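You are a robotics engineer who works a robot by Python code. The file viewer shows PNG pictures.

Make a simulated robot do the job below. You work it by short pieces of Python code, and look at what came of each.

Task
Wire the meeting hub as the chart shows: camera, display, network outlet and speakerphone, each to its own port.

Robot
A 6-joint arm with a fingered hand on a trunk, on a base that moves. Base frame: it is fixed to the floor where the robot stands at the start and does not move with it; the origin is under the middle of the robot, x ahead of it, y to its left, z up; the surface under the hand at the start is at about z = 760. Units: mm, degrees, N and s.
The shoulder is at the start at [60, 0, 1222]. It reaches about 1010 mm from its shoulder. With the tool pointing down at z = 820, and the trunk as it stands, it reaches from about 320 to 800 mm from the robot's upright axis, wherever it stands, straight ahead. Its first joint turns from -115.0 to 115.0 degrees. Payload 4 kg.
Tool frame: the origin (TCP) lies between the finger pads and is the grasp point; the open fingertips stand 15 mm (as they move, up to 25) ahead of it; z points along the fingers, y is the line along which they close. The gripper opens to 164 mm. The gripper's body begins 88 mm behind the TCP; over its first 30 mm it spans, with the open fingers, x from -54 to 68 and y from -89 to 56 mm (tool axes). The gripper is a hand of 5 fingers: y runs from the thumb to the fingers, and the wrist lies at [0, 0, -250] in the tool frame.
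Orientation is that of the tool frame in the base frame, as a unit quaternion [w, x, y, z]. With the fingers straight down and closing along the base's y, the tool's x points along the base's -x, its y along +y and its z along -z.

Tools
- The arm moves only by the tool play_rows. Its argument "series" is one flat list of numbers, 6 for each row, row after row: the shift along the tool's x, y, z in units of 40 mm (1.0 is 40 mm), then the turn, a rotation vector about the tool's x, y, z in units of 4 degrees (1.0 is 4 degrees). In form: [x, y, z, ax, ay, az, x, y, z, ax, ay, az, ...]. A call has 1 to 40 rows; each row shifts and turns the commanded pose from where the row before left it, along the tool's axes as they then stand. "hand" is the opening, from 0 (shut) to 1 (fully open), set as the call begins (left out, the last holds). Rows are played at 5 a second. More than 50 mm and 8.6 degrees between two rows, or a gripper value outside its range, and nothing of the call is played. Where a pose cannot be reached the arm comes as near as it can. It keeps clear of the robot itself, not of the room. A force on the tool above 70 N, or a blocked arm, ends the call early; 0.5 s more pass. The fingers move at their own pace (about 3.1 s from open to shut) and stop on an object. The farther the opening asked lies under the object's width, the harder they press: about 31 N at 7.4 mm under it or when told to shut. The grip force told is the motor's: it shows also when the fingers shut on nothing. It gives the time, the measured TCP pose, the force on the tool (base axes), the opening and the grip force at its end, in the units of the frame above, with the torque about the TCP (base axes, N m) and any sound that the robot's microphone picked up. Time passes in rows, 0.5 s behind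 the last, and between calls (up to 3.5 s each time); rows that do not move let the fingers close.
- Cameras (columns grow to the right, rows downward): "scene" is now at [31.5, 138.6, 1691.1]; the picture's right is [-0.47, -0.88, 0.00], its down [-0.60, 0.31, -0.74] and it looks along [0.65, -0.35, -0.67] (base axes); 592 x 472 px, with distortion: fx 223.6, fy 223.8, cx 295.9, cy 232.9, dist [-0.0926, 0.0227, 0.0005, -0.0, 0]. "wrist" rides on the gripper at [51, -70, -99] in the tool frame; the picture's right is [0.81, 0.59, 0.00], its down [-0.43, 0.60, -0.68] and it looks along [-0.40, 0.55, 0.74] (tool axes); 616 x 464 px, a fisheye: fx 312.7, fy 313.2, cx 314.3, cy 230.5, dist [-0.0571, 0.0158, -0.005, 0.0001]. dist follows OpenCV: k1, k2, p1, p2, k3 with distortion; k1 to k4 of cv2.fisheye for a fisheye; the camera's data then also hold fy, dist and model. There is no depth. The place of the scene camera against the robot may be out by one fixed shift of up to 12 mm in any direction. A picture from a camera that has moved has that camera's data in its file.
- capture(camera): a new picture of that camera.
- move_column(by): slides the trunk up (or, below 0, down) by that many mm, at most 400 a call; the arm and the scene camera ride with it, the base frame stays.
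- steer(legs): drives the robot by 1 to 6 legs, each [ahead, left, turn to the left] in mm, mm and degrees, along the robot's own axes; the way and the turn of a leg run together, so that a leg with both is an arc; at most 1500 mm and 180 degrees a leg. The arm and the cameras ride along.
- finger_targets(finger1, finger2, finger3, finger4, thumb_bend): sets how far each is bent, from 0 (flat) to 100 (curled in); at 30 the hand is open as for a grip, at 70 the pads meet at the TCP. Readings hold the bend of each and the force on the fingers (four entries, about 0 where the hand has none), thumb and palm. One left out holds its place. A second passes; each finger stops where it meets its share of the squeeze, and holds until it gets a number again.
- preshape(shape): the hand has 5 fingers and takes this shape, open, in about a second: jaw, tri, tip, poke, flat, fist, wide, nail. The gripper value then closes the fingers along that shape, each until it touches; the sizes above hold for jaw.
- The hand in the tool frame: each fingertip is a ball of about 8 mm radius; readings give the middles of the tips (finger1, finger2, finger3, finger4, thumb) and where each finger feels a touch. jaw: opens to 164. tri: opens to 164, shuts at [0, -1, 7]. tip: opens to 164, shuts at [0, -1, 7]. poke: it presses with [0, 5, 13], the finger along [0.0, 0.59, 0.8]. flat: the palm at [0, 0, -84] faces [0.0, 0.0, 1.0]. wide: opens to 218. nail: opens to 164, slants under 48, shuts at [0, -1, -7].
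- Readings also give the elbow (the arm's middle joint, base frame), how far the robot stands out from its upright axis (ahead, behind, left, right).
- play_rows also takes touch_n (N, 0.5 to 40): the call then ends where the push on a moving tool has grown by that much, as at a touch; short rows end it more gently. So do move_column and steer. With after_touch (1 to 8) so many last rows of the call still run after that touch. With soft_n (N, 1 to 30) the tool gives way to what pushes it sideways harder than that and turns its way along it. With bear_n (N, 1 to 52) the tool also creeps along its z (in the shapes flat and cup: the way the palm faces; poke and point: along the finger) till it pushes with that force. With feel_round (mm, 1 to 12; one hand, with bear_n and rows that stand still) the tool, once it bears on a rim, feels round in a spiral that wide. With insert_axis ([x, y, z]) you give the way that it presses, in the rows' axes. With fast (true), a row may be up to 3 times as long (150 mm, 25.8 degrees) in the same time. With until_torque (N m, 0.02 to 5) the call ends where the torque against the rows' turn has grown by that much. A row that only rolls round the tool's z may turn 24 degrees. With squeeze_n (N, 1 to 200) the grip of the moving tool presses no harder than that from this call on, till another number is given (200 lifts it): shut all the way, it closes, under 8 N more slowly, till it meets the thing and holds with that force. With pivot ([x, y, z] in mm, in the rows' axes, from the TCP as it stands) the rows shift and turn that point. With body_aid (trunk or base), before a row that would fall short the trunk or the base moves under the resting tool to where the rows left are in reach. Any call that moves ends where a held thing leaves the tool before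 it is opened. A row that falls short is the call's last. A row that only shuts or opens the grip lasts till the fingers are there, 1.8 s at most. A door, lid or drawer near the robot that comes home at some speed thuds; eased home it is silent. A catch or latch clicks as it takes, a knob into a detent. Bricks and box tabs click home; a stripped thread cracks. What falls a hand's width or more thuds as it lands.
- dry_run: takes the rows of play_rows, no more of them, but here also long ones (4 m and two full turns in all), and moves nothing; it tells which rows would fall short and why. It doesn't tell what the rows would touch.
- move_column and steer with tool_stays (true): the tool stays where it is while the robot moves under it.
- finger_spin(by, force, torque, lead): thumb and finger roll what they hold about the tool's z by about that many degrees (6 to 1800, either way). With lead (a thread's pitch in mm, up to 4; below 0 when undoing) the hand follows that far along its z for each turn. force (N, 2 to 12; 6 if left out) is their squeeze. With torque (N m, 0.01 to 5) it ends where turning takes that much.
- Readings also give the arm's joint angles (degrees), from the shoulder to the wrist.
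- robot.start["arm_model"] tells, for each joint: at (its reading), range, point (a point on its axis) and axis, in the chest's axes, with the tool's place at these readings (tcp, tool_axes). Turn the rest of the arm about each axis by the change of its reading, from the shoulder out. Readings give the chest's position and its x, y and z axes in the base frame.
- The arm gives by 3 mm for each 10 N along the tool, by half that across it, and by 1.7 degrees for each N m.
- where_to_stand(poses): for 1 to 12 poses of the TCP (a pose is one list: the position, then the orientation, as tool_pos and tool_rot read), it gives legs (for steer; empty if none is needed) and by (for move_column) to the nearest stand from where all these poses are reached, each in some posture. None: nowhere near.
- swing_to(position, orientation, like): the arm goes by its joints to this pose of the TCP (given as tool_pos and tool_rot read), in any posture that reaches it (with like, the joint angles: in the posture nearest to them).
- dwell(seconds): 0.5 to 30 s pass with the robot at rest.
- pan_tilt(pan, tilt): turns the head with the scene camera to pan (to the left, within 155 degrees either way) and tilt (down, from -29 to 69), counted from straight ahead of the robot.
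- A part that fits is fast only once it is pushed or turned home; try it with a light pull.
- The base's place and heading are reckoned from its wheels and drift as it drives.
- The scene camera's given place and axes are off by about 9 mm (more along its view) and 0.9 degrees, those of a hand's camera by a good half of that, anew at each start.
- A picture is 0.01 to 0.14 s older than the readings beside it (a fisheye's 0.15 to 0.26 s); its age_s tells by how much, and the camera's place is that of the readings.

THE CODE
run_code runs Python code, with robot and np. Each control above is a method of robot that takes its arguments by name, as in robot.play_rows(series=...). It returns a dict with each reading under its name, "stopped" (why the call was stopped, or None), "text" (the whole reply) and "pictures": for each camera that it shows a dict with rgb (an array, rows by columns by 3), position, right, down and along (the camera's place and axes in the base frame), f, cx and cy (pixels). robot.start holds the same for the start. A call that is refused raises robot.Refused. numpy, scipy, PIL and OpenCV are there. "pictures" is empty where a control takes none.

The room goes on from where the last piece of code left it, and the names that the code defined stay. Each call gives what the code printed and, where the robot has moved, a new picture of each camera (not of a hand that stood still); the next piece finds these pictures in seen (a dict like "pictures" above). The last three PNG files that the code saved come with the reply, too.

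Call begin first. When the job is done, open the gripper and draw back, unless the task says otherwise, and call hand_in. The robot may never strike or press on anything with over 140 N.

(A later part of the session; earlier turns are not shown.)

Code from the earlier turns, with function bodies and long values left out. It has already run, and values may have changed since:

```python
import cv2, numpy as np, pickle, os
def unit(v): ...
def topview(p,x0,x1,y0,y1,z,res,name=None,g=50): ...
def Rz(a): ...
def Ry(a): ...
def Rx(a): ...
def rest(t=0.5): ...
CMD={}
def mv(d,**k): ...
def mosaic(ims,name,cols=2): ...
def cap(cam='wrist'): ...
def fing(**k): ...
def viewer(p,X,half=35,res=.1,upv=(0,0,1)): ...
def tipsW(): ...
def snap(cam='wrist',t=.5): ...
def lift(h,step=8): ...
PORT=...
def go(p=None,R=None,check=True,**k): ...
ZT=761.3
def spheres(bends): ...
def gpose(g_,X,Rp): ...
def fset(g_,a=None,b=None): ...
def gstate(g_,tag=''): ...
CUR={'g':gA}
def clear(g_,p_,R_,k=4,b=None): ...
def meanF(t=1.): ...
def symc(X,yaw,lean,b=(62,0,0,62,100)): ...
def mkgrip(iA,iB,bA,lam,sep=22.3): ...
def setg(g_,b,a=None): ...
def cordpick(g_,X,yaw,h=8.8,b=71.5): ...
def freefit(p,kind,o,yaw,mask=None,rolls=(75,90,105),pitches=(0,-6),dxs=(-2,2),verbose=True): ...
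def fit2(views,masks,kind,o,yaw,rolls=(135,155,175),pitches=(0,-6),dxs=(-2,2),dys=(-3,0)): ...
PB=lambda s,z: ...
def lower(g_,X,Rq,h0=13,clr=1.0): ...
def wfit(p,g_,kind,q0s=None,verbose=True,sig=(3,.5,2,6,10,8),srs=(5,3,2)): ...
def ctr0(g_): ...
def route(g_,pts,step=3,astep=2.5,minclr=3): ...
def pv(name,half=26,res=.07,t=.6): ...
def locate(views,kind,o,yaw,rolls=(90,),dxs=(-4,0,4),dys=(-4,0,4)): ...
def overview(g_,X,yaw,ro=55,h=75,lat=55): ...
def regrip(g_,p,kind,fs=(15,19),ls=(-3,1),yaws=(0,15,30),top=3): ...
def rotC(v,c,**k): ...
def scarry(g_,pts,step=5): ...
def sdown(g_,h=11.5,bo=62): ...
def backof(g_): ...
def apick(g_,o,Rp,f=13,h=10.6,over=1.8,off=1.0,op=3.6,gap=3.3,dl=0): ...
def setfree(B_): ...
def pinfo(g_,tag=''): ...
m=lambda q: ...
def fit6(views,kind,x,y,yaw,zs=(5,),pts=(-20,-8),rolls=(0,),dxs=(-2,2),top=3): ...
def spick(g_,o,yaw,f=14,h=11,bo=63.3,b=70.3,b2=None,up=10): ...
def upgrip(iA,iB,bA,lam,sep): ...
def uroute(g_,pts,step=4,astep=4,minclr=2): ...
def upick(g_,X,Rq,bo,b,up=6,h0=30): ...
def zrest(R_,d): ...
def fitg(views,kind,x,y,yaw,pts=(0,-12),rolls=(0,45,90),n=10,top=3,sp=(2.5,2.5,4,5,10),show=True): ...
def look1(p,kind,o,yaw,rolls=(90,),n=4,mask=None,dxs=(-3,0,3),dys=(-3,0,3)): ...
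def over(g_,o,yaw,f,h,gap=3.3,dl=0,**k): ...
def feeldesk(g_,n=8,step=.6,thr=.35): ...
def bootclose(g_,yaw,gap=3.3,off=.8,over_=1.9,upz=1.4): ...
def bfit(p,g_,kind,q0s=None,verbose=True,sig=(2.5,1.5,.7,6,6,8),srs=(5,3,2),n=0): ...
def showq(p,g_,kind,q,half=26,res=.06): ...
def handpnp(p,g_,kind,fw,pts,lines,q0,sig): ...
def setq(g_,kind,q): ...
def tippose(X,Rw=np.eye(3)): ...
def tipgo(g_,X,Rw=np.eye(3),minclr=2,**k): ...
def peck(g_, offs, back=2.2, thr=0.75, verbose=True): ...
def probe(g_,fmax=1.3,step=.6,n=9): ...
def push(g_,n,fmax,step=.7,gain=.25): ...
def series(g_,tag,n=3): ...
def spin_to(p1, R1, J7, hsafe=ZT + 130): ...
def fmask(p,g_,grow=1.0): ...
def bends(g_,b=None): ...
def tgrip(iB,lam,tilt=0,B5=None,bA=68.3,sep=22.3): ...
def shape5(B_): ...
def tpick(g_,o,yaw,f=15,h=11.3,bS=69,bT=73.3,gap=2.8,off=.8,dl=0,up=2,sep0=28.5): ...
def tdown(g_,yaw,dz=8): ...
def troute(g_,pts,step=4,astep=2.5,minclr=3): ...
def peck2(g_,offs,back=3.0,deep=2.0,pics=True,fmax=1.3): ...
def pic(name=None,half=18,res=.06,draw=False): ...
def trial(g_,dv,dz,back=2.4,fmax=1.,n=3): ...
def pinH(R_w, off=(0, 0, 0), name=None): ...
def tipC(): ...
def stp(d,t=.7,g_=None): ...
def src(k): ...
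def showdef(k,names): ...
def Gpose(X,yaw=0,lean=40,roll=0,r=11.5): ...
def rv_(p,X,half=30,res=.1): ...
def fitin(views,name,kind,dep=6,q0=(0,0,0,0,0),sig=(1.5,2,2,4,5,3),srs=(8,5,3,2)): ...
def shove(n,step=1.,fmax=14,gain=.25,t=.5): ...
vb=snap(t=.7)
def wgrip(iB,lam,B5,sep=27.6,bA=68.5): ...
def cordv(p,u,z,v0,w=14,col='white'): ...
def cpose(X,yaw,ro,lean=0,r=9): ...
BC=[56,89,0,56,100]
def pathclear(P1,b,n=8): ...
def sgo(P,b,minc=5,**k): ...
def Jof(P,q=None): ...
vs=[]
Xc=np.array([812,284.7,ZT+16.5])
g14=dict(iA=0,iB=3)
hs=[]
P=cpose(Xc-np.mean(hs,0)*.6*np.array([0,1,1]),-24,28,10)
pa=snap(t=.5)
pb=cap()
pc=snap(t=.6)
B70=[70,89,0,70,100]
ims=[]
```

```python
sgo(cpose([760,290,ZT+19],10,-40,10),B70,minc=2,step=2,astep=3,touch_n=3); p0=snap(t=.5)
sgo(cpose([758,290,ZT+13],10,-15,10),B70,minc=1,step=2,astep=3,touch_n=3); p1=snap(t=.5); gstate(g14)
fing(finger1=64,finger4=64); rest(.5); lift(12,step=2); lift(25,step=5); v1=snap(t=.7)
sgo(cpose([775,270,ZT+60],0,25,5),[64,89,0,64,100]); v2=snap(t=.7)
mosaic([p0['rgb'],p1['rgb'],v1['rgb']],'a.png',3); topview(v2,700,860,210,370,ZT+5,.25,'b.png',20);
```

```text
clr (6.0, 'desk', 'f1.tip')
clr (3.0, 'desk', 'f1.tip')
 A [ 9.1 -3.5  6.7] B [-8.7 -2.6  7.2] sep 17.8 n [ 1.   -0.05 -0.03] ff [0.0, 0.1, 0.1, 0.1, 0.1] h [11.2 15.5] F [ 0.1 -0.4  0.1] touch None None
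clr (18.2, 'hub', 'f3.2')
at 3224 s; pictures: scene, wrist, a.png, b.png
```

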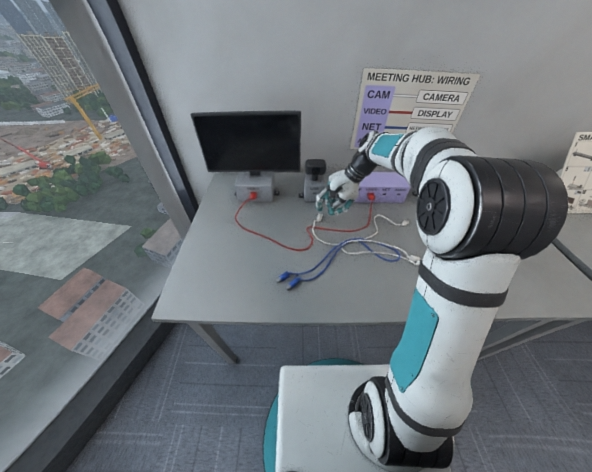

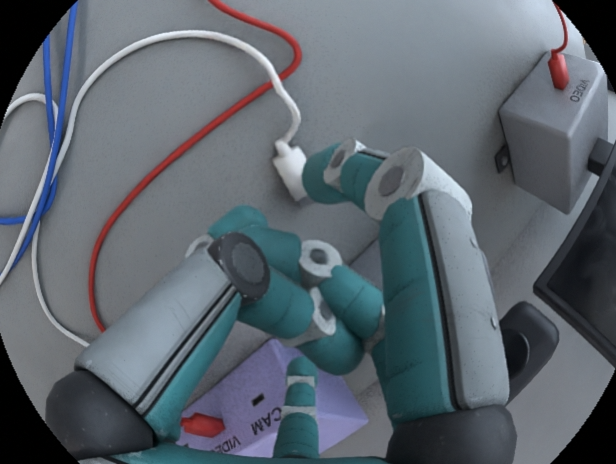

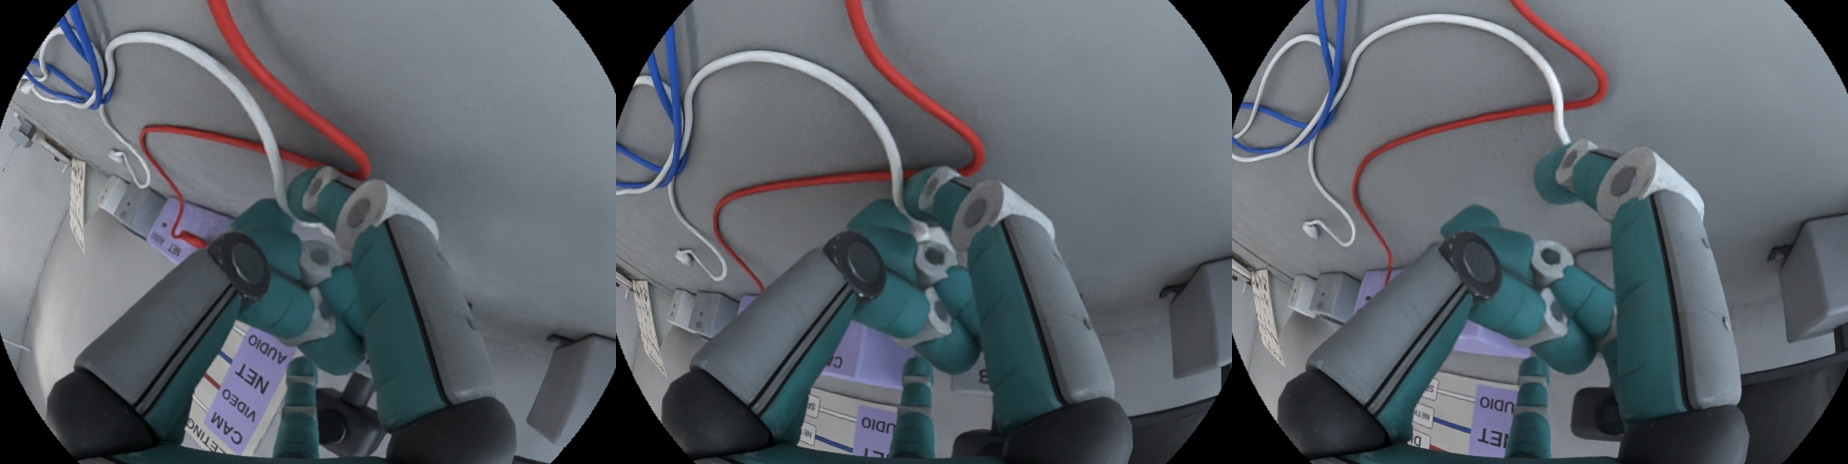

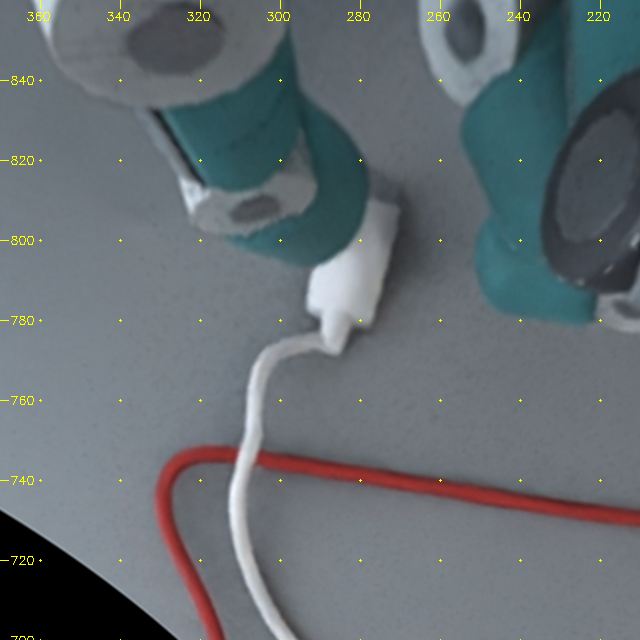

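```python
sgo(cpose([790,305,ZT+55],-10,10,5),[64,89,0,64,100]); v3=snap(t=.7)
o,Rp=fitg([v2,v3],'white',807,278,-12,pts=(0,),rolls=(0,20,-20),n=6)
topview(v3,700,860,210,370,ZT+4,.25,'b.png',20);
gM=upgrip(0,2,69,35,19.6); gM['B5']=[69,100,69,89,0]; print(gM['side'],gM['bB'],gM['M'].round(2))
for lam in (20,28,35):
    g_=upgrip(0,2,69,lam,19.6); g_['B5']=[69,100,69,89,0]
    print(lam,'pick',clear(g_,*gpose(g_,[730,280,ZT+11],Ry(12)),k=2),Jof(gpose(g_,[730,280,ZT+11],Ry(12)),np.array([-14,11,0,111,-10,40,-100.])))
    print('     ',[(nm,)+clear(g_,*gpose(g_,PORT[nm]+[-34,0,0],np.eye(3)),k=1)[0] for nm in ('camera','CAM','NET','AUDIO','speaker','lan')],Jof(gpose(g_,PORT['camera']+[-40,0,0],np.eye(3)),np.array([-14,11,0,111,-10,40,-100.])))
```

```text
clr (18.9, 'hub', 'f3.2')
1633 57 [807.7 278.2 -16.2  -3.8  -1.2   0.6]
1632 57 [807.7 278.2 -16.2  -4.2  -1.2   0.5]
1621 57 [807.7 278.2 -16.2  -4.2  -1.4   0.6]
1 69.04999999999892 [[-0.48 -0.81 -0.34]
 [-0.66  0.59 -0.46]
 [ 0.57 -0.   -0.82]]
20 pick [(3.0, 'desk', 'f3.tip'), (62.0, 'hub', 'f5.tip')] [ -11.   14.    0.  106.   -2.   52. -133.]
      [('camera', 1.2, 'camhead', 'f5.0'), ('CAM', 6.0, 'hub', 'f5.tip'), ('NET', 6.0, 'hub', 'f5.tip'), ('AUDIO', 17.5, 'hub', 'f4.1'), ('speaker', 11.5, 'spk', 'f4.1'), ('lan', 14.8, 'lan', 'f4.1')] [ -11.   22.    0.   91.   -5.   47. -130.]
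28 pick [(3.0, 'desk', 'f3.tip'), (66.5, 'hub', 'f5.tip')] [ -11.    9.    0.  113.   -5.   42. -130.]
      [('camera', 6.1, 'camhead', 'f5.1'), ('CAM', 17.5, 'hub', 'f5.tip'), ('NET', 17.5, 'hub', 'f5.tip'), ('AUDIO', 24.4, 'hub', 'f4.1'), ('speaker', 18.0, 'spk', 'f5.tip'), ('lan', 22.2, 'lan', 'f4.1')] [ -12.   18.    0.   99.  -10.   35. -126.]
35 pick [(3.0, 'desk', 'f3.tip'), (71.7, 'hub', 'f5.tip')] [ -12.    6.    0.  119.   -9.   33. -126.]
      [('camera', 10.9, 'camhead', 'f5.1'), ('CAM', 25.5, 'hub', 'f1.tip'), ('NET', 25.8, 'hub', 'f1.tip'), ('AUDIO', 26.0, 'hub', 'f1.tip'), ('speaker', 24.5, 'spk', 'f5.tip'), ('lan', 26.0, 'lan', 'f1.tip')] [ -13.   15.    0.  106.  -17.   25. -118.]
at 3226 s; pictures: scene, wrist, a.png, b.png
```

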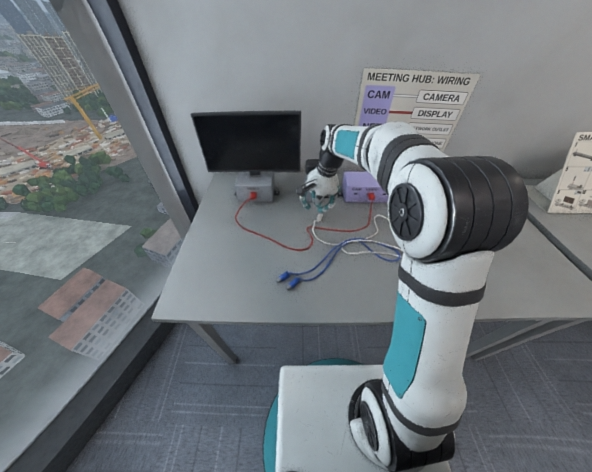

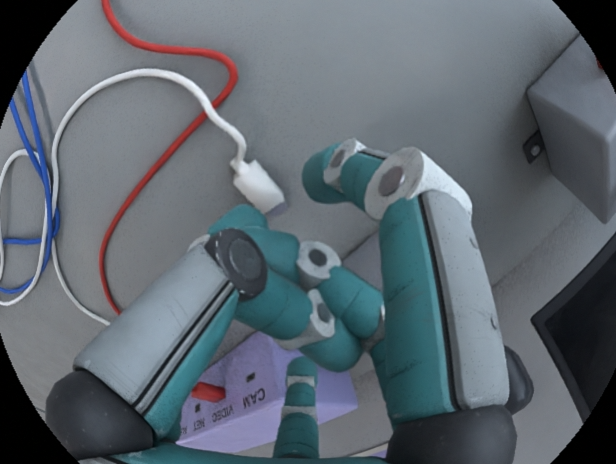

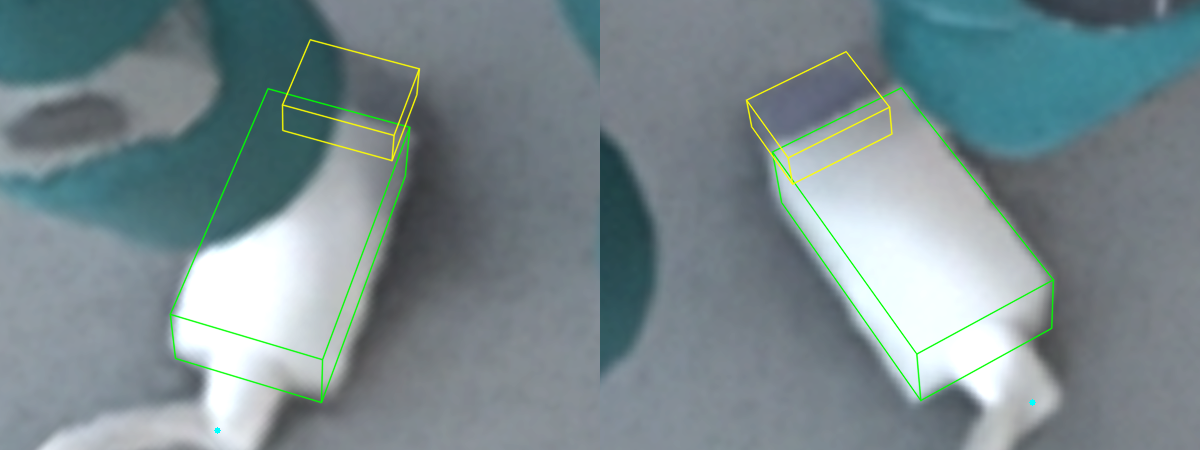

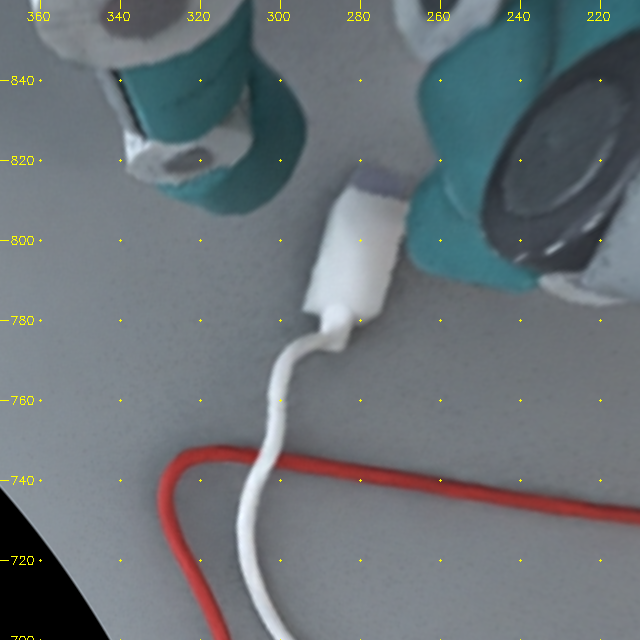

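```python
gS=upgrip(0,3,66.2,10,31); gS['B5']=[66,89,0,66,100]; print(gS['bB'],gS['side'],gS['M'].round(2))
yw=-16.2; X=np.array([807.7,278.2,0])+Rz(yw)@[-14,0,0]+[0,0,ZT+8.3]
upick(gS,X,Rz(yw),63.5,63.5,up=0)
feeldesk(gS,n=5,thr=.5)
fset(gS,67.6,67.6); rest(.6); gstate(gS,'shut'); mv([0,0,4],step=1,show=False); rest(.5); gstate(gS,'lift'); mv([0,0,4],step=1,show=False); p=snap(t=.5); gstate(gS,'lift')
```

```text
65.9499999999991 -1 [[-0.01  1.   -0.  ]
 [ 0.98  0.01  0.17]
 [ 0.17  0.   -0.98]]
[(0.3, 'desk', 'f1.tip'), (15.5, 'hub', 'f3.tip'), (44.9, 'cambase', 'f2.0')]
err [ 0.2  1.2 -0.6]
down A [20.8 -7.2  6.8] B [-20.9  -7.2   6.2] sep 41.7 n [1.   0.   0.01] ff [2.5, 0.0, 0.0, 0.3, 0.0] h [7.8 8.3] F [-0.6  0.1  1.8] touch [18.3, -11.9, 14.7] None
t 3234.3 pos [797.2 283.4 777.4] dcmd [0. 0. 0.] [0. 0. 0.] F [0.6 0.2 0.1] w 49.9 J [-11  23   0  94  -6  54  30] STOP: stopped in row 2: the held thing left the tool; the commanded pose is now the measured one []
up A [21.5 -6.9  7.5] B [-21.6  -6.8   6.7] sep 43.1 n [ 1.   -0.    0.02] ff [0.0, 0.1, 0.0, 0.1, 0.0] h [8.8 9.7] F [-0.1  0.3  0.2] touch None None
shut A [21.5 -6.9  7.5] B [-21.6  -6.8   6.7] sep 43.1 n [ 1.   -0.    0.02] ff [0.0, 0.0, 0.0, 0.0, 0.1] h [8.8 9.7] F [-0.   0.   0.2] touch None None
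touch4 A [21.  -7.3  6. ] B [-21.   -7.5   5.7] sep 42.0 n [1.   0.   0.01] ff [2.9, 0.0, 0.0, 0.3, 0.0] h [9.  9.3] F [0.3 0.4 1.8] touch [18.4, -11.7, 15.4] None
shut A [17.  -5.3  8.4] B [-17.4  -6.    8.3] sep 34.4 n [1.   0.02 0.  ] ff [3.2, 0.1, 0.0, 3.1, 0.0] h [8. 8.] F [-0.2 -0.2  6.6] touch [13.4, -9.0, 18.3] [-15.2, -10.4, 17.7]
t 3244.9 pos [796.5 278.4 779.8] dcmd [0. 0. 0.] [0. 0. 0.] F [-0.3 -0.5  0.8] w 47.8 J [-11  23   0  94  -6  55  29] STOP: stopped in row 4: the held thing left the tool; the commanded pose is now the measured one []
lift A [11.2 -3.8  9.8] B [-17.2  -4.   10.6] sep 28.4 n [ 1.    0.01 -0.03] ff [2.1, 0.0, 0.0, 4.0, 0.1] h [8.2 7.5] F [-0.6 -0.3  3.2] touch [4.2, -4.0, 11.8] [-14.0, -6.7, 14.5]
lift A [10.2 -2.5  9.8] B [-17.2  -4.   10.6] sep 27.5 n [ 1.    0.05 -0.03] ff [1.9, 0.0, 0.0, 2.2, 0.0] h [12.8 11.8] F [ 0.1 -0.2 -0.4] touch [4.3, -3.7, 13.6] [-12.0, -3.8, 11.9]
at 3248 s; pictures: scene, wrist
```

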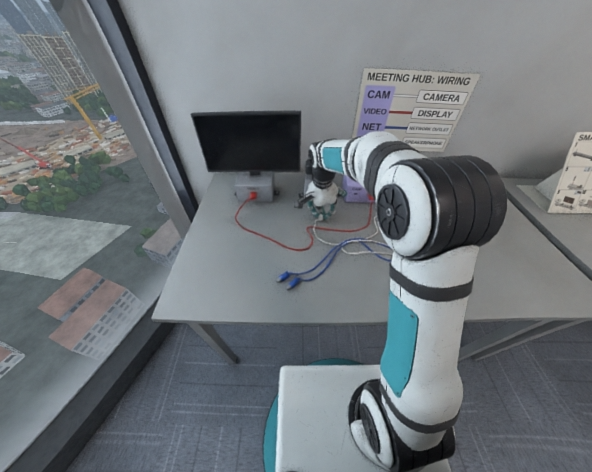

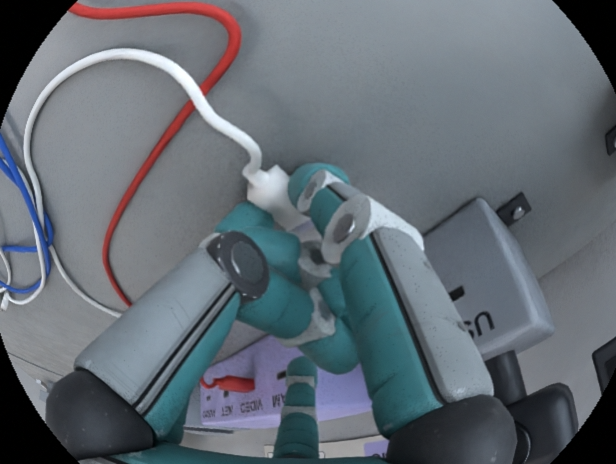

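```python
mv([0,0,5],step=1.5,show=False); rest(.5); gstate(gS)
m=tipsW()[[0,3]].mean(0); rotC([0,0,6],m,astep=2); rest(.5); m=tipsW()[[0,3]].mean(0); print(m-[0,0,ZT])
mv([747.5-m[0],262-m[1],0],step=3,show=False); pa=snap(t=.6); gstate(gS); m=tipsW()[[0,3]].mean(0); print(m-[0,0,ZT])
topview(pa,680,820,190,330,ZT+3,.2,'b.png',20);
```

```text
A [10.2 -2.5  9.8] B [-17.2  -4.   10.6] sep 27.5 n [ 1.    0.05 -0.03] ff [2.0, 0.2, 0.1, 2.3, 0.1] h [17.8 16.8] F [ 0.2 -0.1 -0.2] touch [4.4, -3.7, 12.6] [-11.3, -3.6, 12.1]
[796.66 280.13  17.48]
 A [10.2 -2.5  9.8] B [-17.2  -4.   10.6] sep 27.5 n [ 1.    0.05 -0.03] ff [2.0, 0.0, 0.0, 2.3, 0.1] h [16.7 15.6] F [ 0.1  0.1 -0.6] touch [5.1, -4.1, 13.5] [-11.4, -3.6, 12.1]
[748.19 258.76  16.18]
at 3256 s; pictures: scene, wrist, b.png
```

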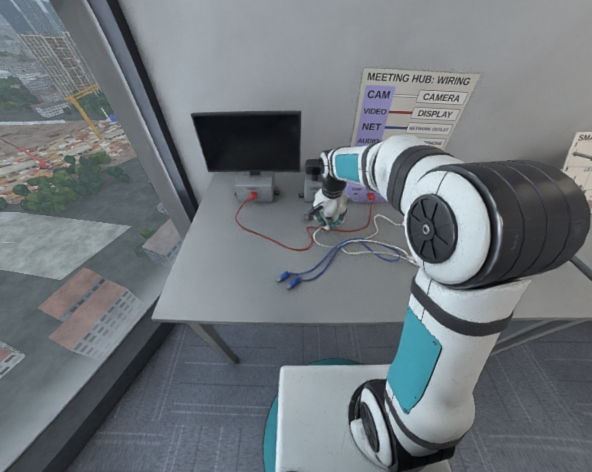

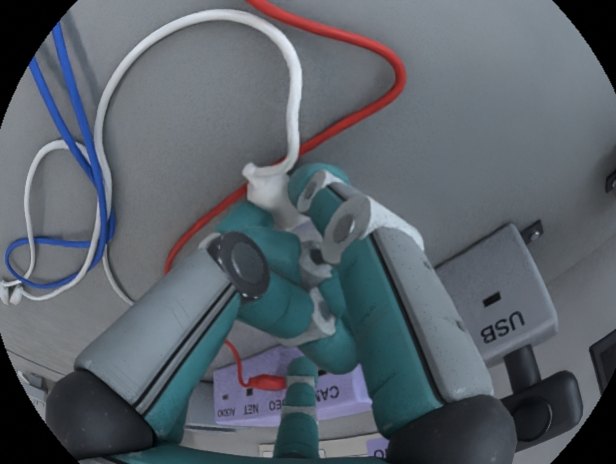

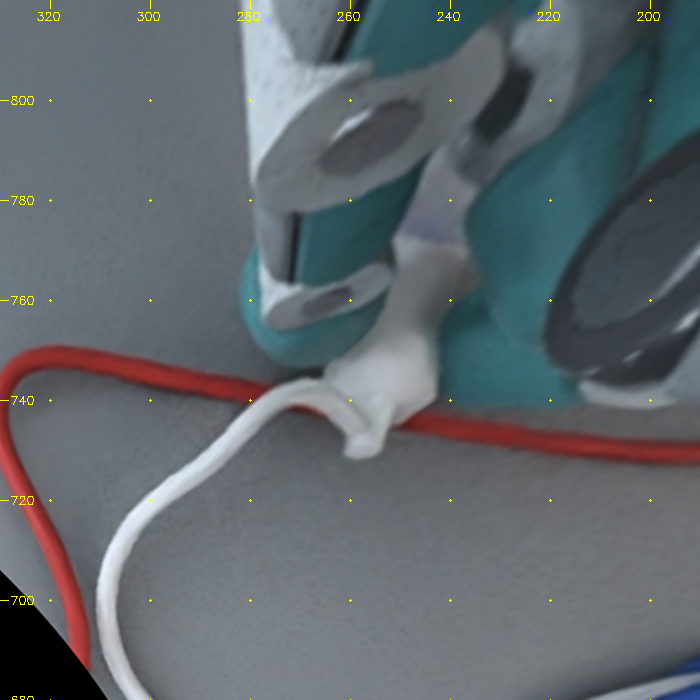

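```python
mv([0,0,3],step=1.5,show=False); mv([-55,12,0],step=4,show=False); p0=snap(t=.5); gstate(gS)
mv([52,-18,0],step=4,show=False); pa=snap(t=.6); gstate(gS); m=tipsW()[[0,3]].mean(0); print(m-[0,0,ZT])
mosaic([p0['rgb'],pa['rgb']],'a.png',2); topview(pa,680,820,190,330,ZT+14,.2,'b.png',20);
```

```text
A [10.2 -2.5  9.8] B [-17.2  -4.   10.6] sep 27.5 n [ 1.    0.05 -0.03] ff [2.0, 0.0, 0.0, 2.2, 0.0] h [19.5 18.4] F [ 0.2 -0.4  0. ] touch [3.6, -4.3, 12.8] [-12.3, -3.9, 11.9]
 A [10.2 -2.5  9.8] B [-17.2  -4.   10.6] sep 27.5 n [ 1.    0.05 -0.03] ff [2.0, 0.0, 0.0, 2.2, 0.1] h [19.6 18.5] F [ 0.1  0.2 -0.1] touch [4.1, -4.3, 12.7] [-12.2, -3.9, 12.4]
[744.   253.46  19.08]
at 3264 s; pictures: scene, wrist, a.png, b.png
```

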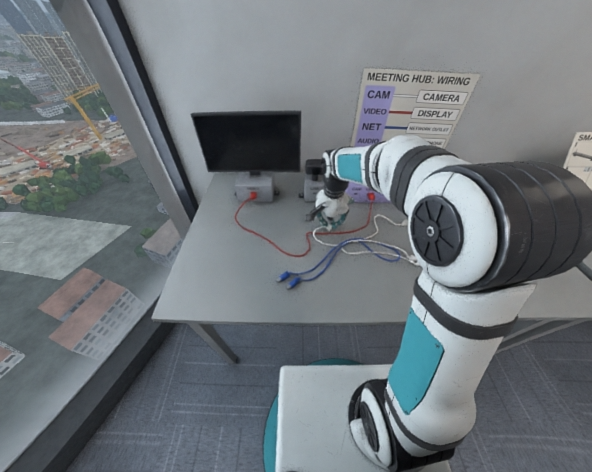

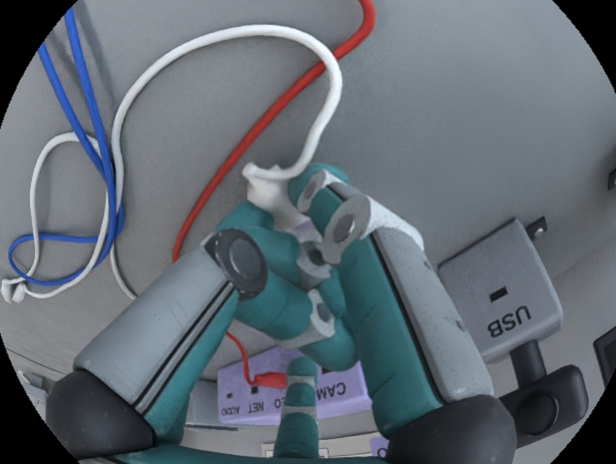

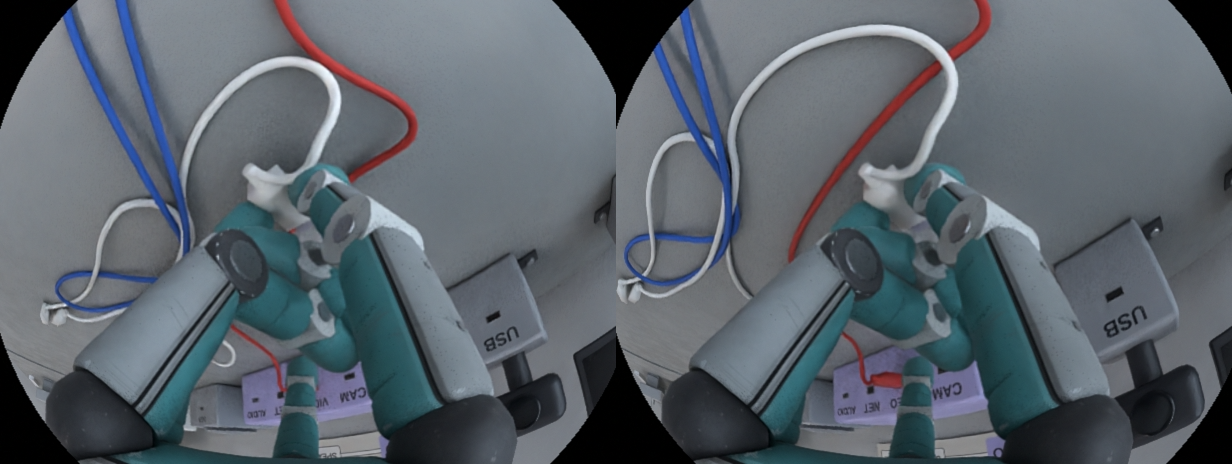

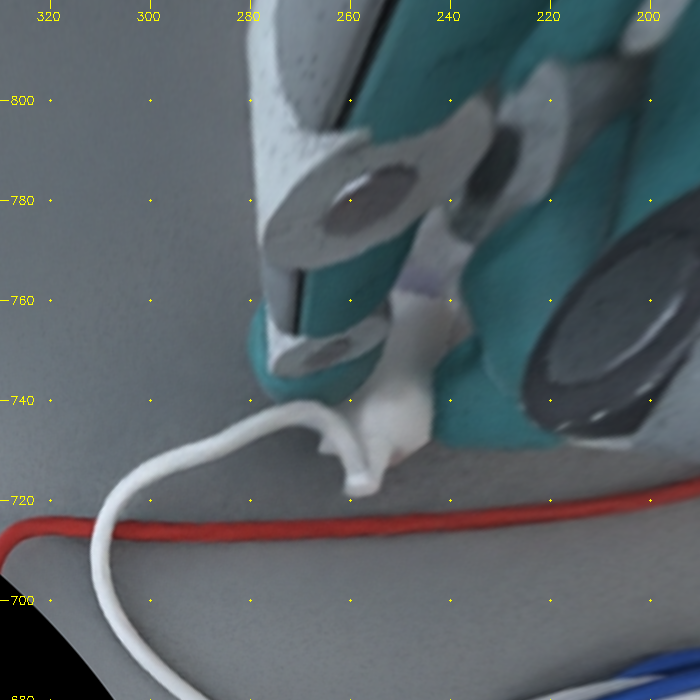

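```python
res=[]
for lam in (35,42,48):
  for b1,b2 in [(b,89) for b in (0,30,35,40,45,50,55)]+[(89,0),(89,20),(89,35)]:
    for yw_ in (0,-8):
        g_=wgrip(2,lam,[b1,b2,67,100,68.5]); c=clear(g_,*gpose(g_,PORT['camera']+[-19,0,0],Rz(yw_)),k=2); res.append((c[0][0],lam,b1,b2,yw_,c))
for r_ in sorted(res,key=lambda a:-a[0])[:14]: print(r_)
# line of sight from the wrist camera to the nose
def los(g_,f,B5,kind='white'):
    S,N=spheres(B5); cam=np.array([51,-70,-99.]); out=[]
    for dy in (-6,0,6):
        X=g_['C']+g_['M']@[f+9,dy,2]; d=unit(X-cam); L=np.linalg.norm(X-cam); m=np.array([n[0]=='f' for n in N]); t=np.clip((S[m,:3]-cam)@d,0,L); dist=np.linalg.norm(cam+np.outer(t,d)-S[m,:3],axis=1)-S[m,3]; out.append((round(float(dist.min()),1),str(N[m][dist.argmin()])))
    return out
for lam in (35,42,48):
    for B5 in ([0,89,67,100,68.5],[89,0,67,100,68.5],[100,0,67,89,68.5]):
        g_=wgrip(2,lam,B5); print(lam,B5,los(g_,17,B5),los(g_,22,B5)[1])
    for B5 in ([100,67,89,0,68.5],):
        g_=wgrip(1,lam,B5); print(lam,B5,los(g_,17,B5),los(g_,22,B5)[1])
```

```text
(8.6, 48, 89, 0, -8, [(8.6, 'cambase', 'f5.tip'), (10.5, 'camhead', 'f2.2')])
(6.5, 42, 89, 0, -8, [(6.5, 'camhead', 'f2.1'), (8.6, 'cambase', 'f5.tip')])
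(3.7, 48, 89, 0, 0, [(3.7, 'camhead', 'f2.1'), (10.0, 'cambase', 'f3.tip')])
(3.7, 48, 89, 20, -8, [(3.7, 'camhead', 'f2.2'), (8.6, 'cambase', 'f5.tip')])
(2.1, 35, 89, 0, -8, [(2.1, 'camhead', 'f2.1'), (8.6, 'cambase', 'f5.tip')])
(1.0, 48, 45, 89, 0, [(1.0, 'cambase', 'f1.tip'), (3.8, 'screen', 'f1.2')])
(0.9, 42, 89, 20, -8, [(0.9, 'camhead', 'f2.1'), (8.6, 'cambase', 'f5.tip')])
(0.3, 42, 89, 0, 0, [(0.3, 'camhead', 'f2.1'), (9.9, 'cambase', 'f3.tip')])
(-0.1, 42, 45, 89, 0, [(-0.1, 'screen', 'f1.2'), (0.9, 'cambase', 'f1.tip')])
(-1.6, 48, 89, 20, 0, [(-1.6, 'camhead', 'f2.1'), (10.0, 'cambase', 'f3.tip')])
(-1.7, 48, 40, 89, 0, [(-1.7, 'screen', 'f1.2'), (8.7, 'cambase', 'f1.tip')])
(-2.4, 35, 89, 20, -8, [(-2.4, 'camhead', 'f2.1'), (8.6, 'cambase', 'f5.tip')])
(-2.6, 42, 89, 35, -8, [(-2.6, 'camhead', 'f2.1'), (8.6, 'cambase', 'f5.tip')])
(-2.7, 48, 89, 35, -8, [(-2.7, 'camhead', 'f2.2'), (8.6, 'cambase', 'f5.tip')])
35 [0, 89, 67, 100, 68.5] [(16.0, 'f5.tip'), (15.0, 'f5.tip'), (14.8, 'f5.tip')] (18.4, 'f5.tip')
35 [89, 0, 67, 100, 68.5] [(3.3, 'f1.1'), (6.0, 'f1.1'), (8.4, 'f1.1')] (5.9, 'f1.1')
35 [100, 0, 67, 89, 68.5] [(5.3, 'f1.1'), (7.9, 'f1.1'), (10.6, 'f1.1')] (8.4, 'f1.1')
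35 [100, 67, 89, 0, 68.5] [(-0.1, 'f5.2'), (-1.7, 'f3.tip'), (-4.8, 'f3.tip')] (-1.1, 'f3.tip')
42 [0, 89, 67, 100, 68.5] [(14.2, 'f5.tip'), (13.4, 'f5.tip'), (13.3, 'f5.tip')] (16.5, 'f5.tip')
42 [89, 0, 67, 100, 68.5] [(4.4, 'f1.1'), (7.2, 'f1.1'), (9.6, 'f1.1')] (7.2, 'f1.1')
42 [100, 0, 67, 89, 68.5] [(6.4, 'f1.1'), (8.9, 'f1.1'), (11.6, 'f1.1')] (9.5, 'f1.1')
42 [100, 67, 89, 0, 68.5] [(-2.1, 'f5.2'), (-0.6, 'f3.tip'), (-3.1, 'f3.tip')] (-0.1, 'f3.tip')
48 [0, 89, 67, 100, 68.5] [(12.6, 'f5.tip'), (11.8, 'f5.tip'), (12.0, 'f5.tip')] (14.7, 'f5.tip')
48 [89, 0, 67, 100, 68.5] [(5.2, 'f1.1'), (8.1, 'f1.1'), (10.6, 'f1.1')] (8.3, 'f1.1')
48 [100, 0, 67, 89, 68.5] [(7.4, 'f1.1'), (9.8, 'f1.1'), (12.0, 'f5.tip')] (10.5, 'f1.1')
48 [100, 67, 89, 0, 68.5] [(-3.8, 'f5.2'), (-0.8, 'f5.tip'), (-1.6, 'f3.tip')] (-1.2, 'f5.tip')
at 3264 s; pictures: none, as the robot has not moved
```

```python
B66=[67,89,0,66,100]
m=tipsW()[[0,3]].mean(0); Q=Rz(20); P=(np.array([738,188,m[2]+2])+Q@(CMD['p']-m),Q@CMD['R'])
sgo(P,B66,step=4,astep=3); pa=snap(t=.6); gstate(gS); m=tipsW()[[0,3]].mean(0); print(m-[0,0,ZT])
topview(pa,660,800,120,260,ZT+3,.2,'b.png',20);
```

```text
clr (14.1, 'desk', 'f4.tip')
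 A [10.2 -2.5  9.8] B [-17.2  -4.   10.6] sep 27.5 n [ 1.    0.05 -0.03] ff [1.9, 0.0, 0.0, 2.1, 0.1] h [21.3 20.3] F [ 0.5  0.2 -0.2] touch [4.1, -3.5, 12.5] [-12.1, -4.5, 11.6]
[738.23 188.7   20.8 ]
at 3269 s; pictures: scene, wrist, b.png
```

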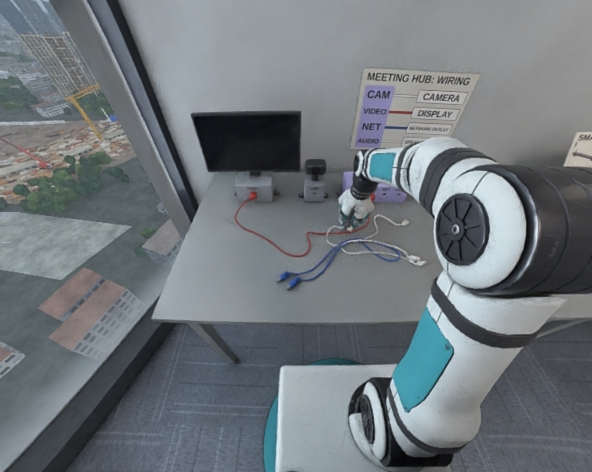

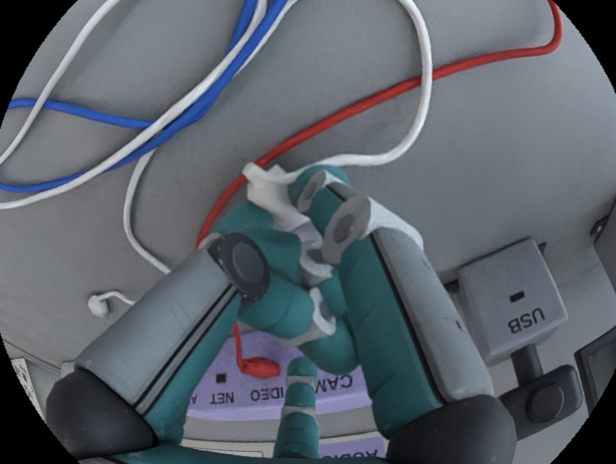

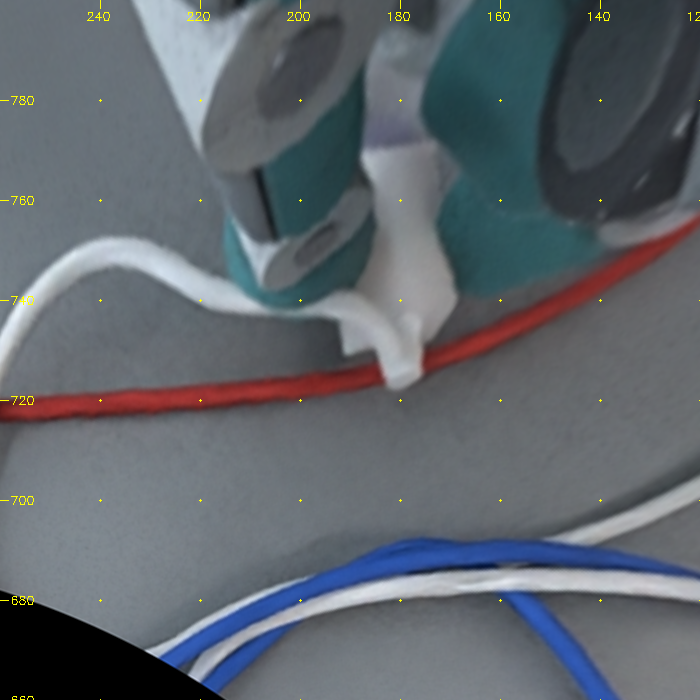

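```python
mv([-7,-1,0],step=2,show=False); mv([0,0,-6],step=1.5,touch_n=2,show=False); rest(.5); gstate(gS)
fset(gS,63,63); rest(.6); gstate(gS); lift(10,step=2); lift(30,step=5); v1=snap(t=.7)
sgo(cpose([745,165,ZT+60],10,22,8),[63,89,0,63,100]); v2=snap(t=.7)
topview(v2,680,800,130,250,ZT+6,.17,'b.png',20); mosaic([v1['rgb']],'c.png',1)
o,Rp,ims=fit6([v1,v2],'white',746,190,10,zs=(5,),pts=(5,14),rolls=(0,),dxs=(-3,3)); mosaic(ims,'a.png',2)
```

```text
A [10.2 -2.5  9.8] B [-17.2  -4.   10.6] sep 27.5 n [ 1.    0.05 -0.03] ff [2.0, 0.1, 0.1, 2.1, 0.1] h [14.5 13.5] F [-0.2 -0.1 -0.2] touch [3.1, -3.8, 12.9] [-12.0, -3.6, 12.2]
 A [20.7 -7.1  6. ] B [-22.   -7.1   7. ] sep 42.7 n [ 1.    0.   -0.02] ff [0.0, 0.0, 0.0, 0.2, 0.0] h [17.5 16.6] F [-0.3 -0.3 -0.2] touch None None
clr (24.3, 'hub', 'f3.tip')
204 7 [741.7 191.    5.   14.9  -8.1 -16.9]
115 4 [743.6 189.6   5.8   8.1   5.5 -18. ]
87 3 [749.6 189.3   6.3  11.9  22.8   9.4]
at 3279 s; pictures: scene, wrist, b.png, c.png, a.png
```

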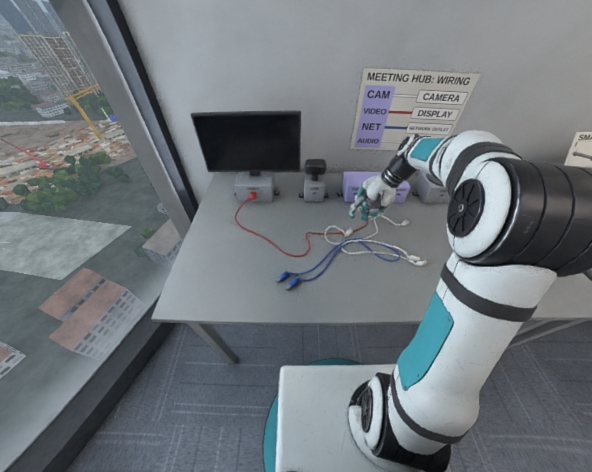

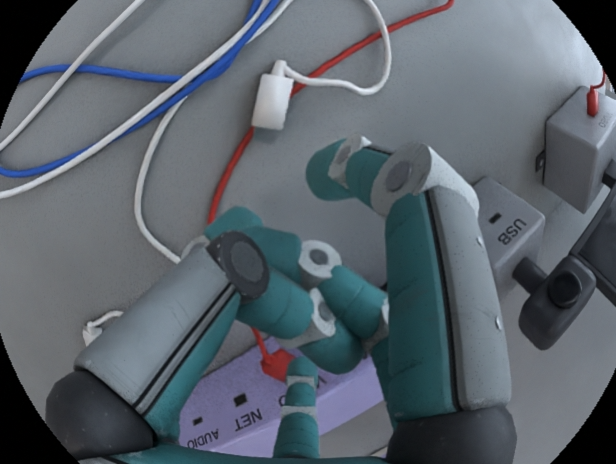

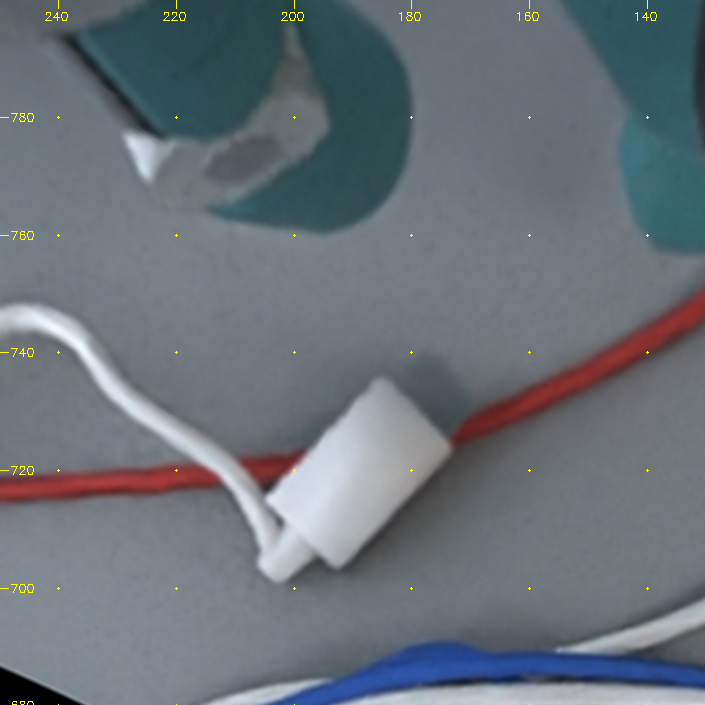

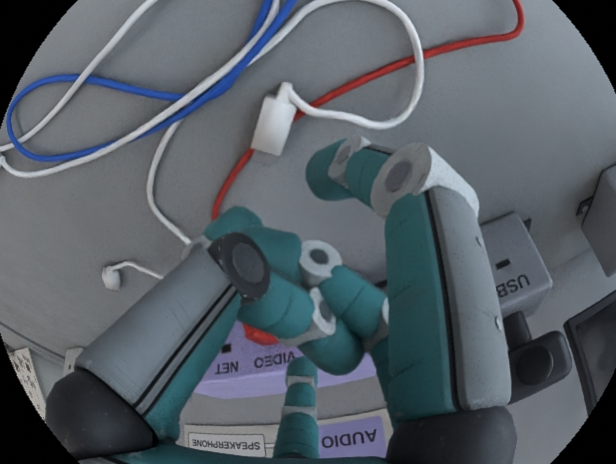

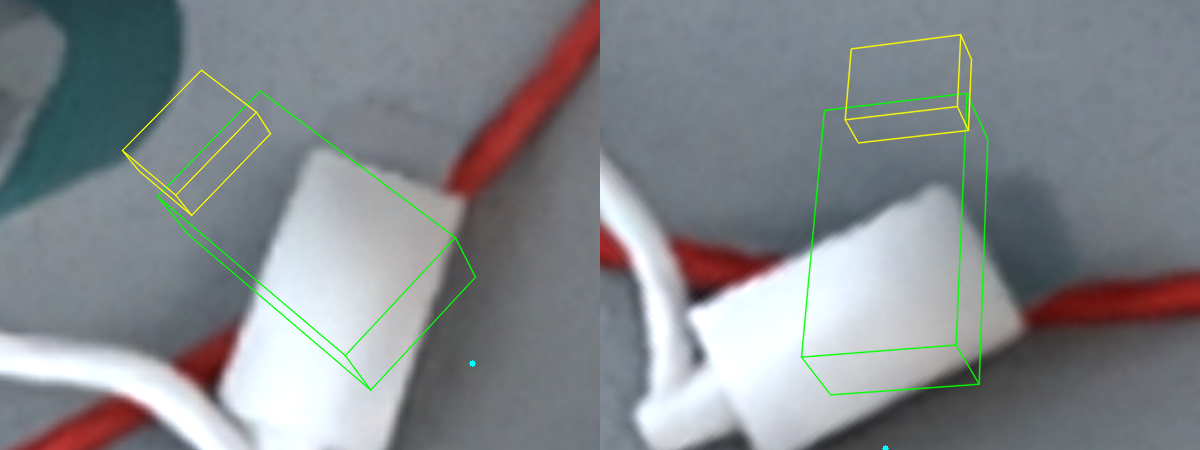

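```python
o,Rp,ims=fit6([v1,v2],'white',728,179,-40,zs=(8,11),pts=(-10,5),rolls=(0,),dxs=(0,)); mosaic(ims,'a.png',2)
gU=wgrip(2,35,[0,89,68,100,68.5]); CUR['g']=gU
go(np.array([680,170,ZT+140.]),CMD['R'],step=10,show=False)
shape5([0,89,68,100,60])
Xv=np.array([700,190,ZT+60.]); P=gpose(gU,Xv,Rz(-40)); print(Jof(P,np.array([0,10,0,110,0,40,-30.])),clear(gU,*P,k=2))
```

```text
2116 72 [728.5 179.2   9.3 -46.    8.2   0.4]
2078 70 [729.8 178.9   6.2 -44.2   0.2  -1.7]
2001 68 [728.5 179.2   9.1 -46.1   7.9   0.9]
[0.0, 87.0, 68.0, 100.0, 61.0] [[112.1, -36.0, -9.7], [-8.4, -11.0, -21.2], [-6.7, 10.9, 7.0], [20.0, 6.4, -48.0], [-0.4, -27.5, 6.3]]
[-14.  -2.   0. 124. -42.  44. 150.] [(52.0, 'desk', 'f5.tip'), (93.2, 'hub', 'f1.tip')]
at 3307 s; pictures: scene, wrist, a.png
```

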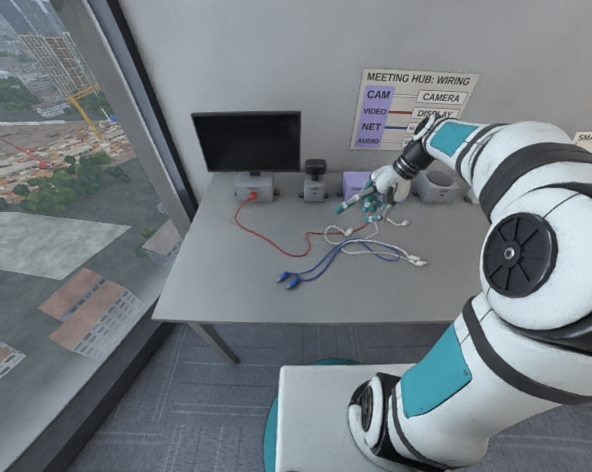

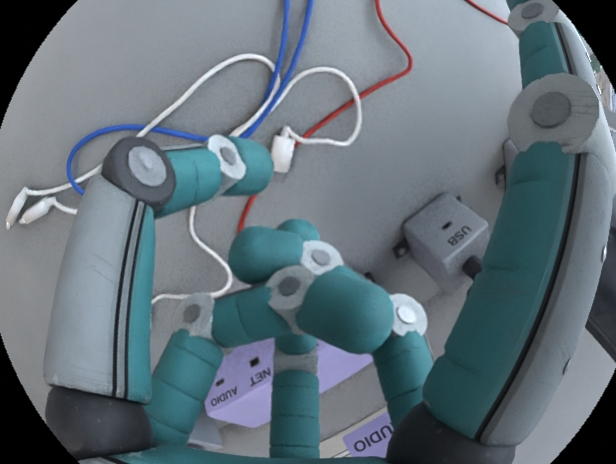

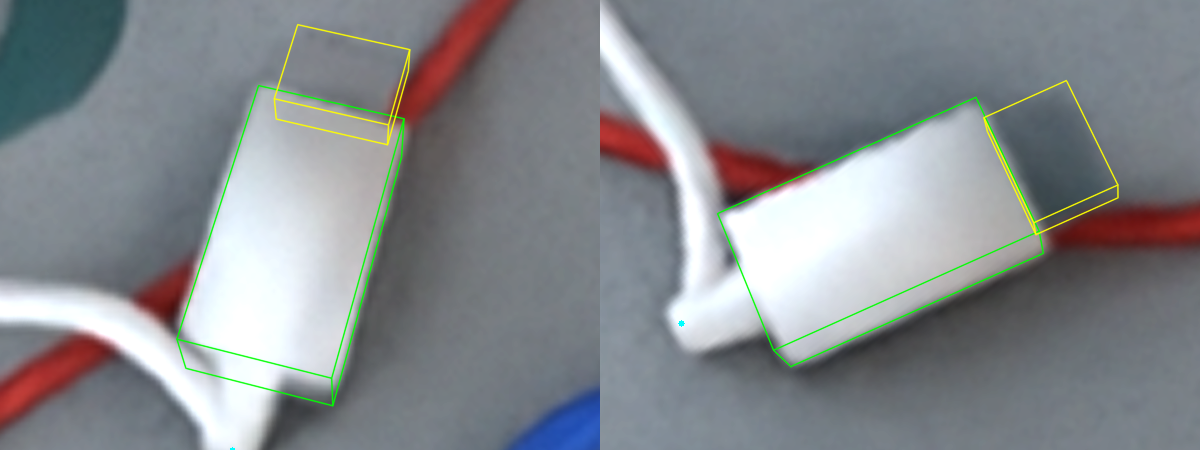

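```python
BU=[0,89,70,100,60]; fset(gU,60,70)
Xv=o+Rz(-46)@[-30,-8,0]; Xv[2]=ZT+48
spin_to(*gpose(gU,Xv,Rz(-46)),150); v3=snap(t=.8)
o,Rp,ims=fit6([v1,v2,v3],'white',728.8,179,-45,zs=(7,10),pts=(0,8),rolls=(0,),dxs=(0,)); mosaic(ims,'a.png',3)
```

```text
J7 -4.8 -> 114.86620906417181
[-16.0, 1.4, 0.0, 122.1, -43.2, 47.1, 157.8]
1403 48 [727.9 179.2   9.4 -45.5   5.4   1.6]
1370 47 [727.9 179.2   9.6 -45.5   5.7   1.5]
1368 47 [727.9 179.2   9.6 -45.8   6.5   1.7]
at 3318 s; pictures: scene, wrist, a.png
```

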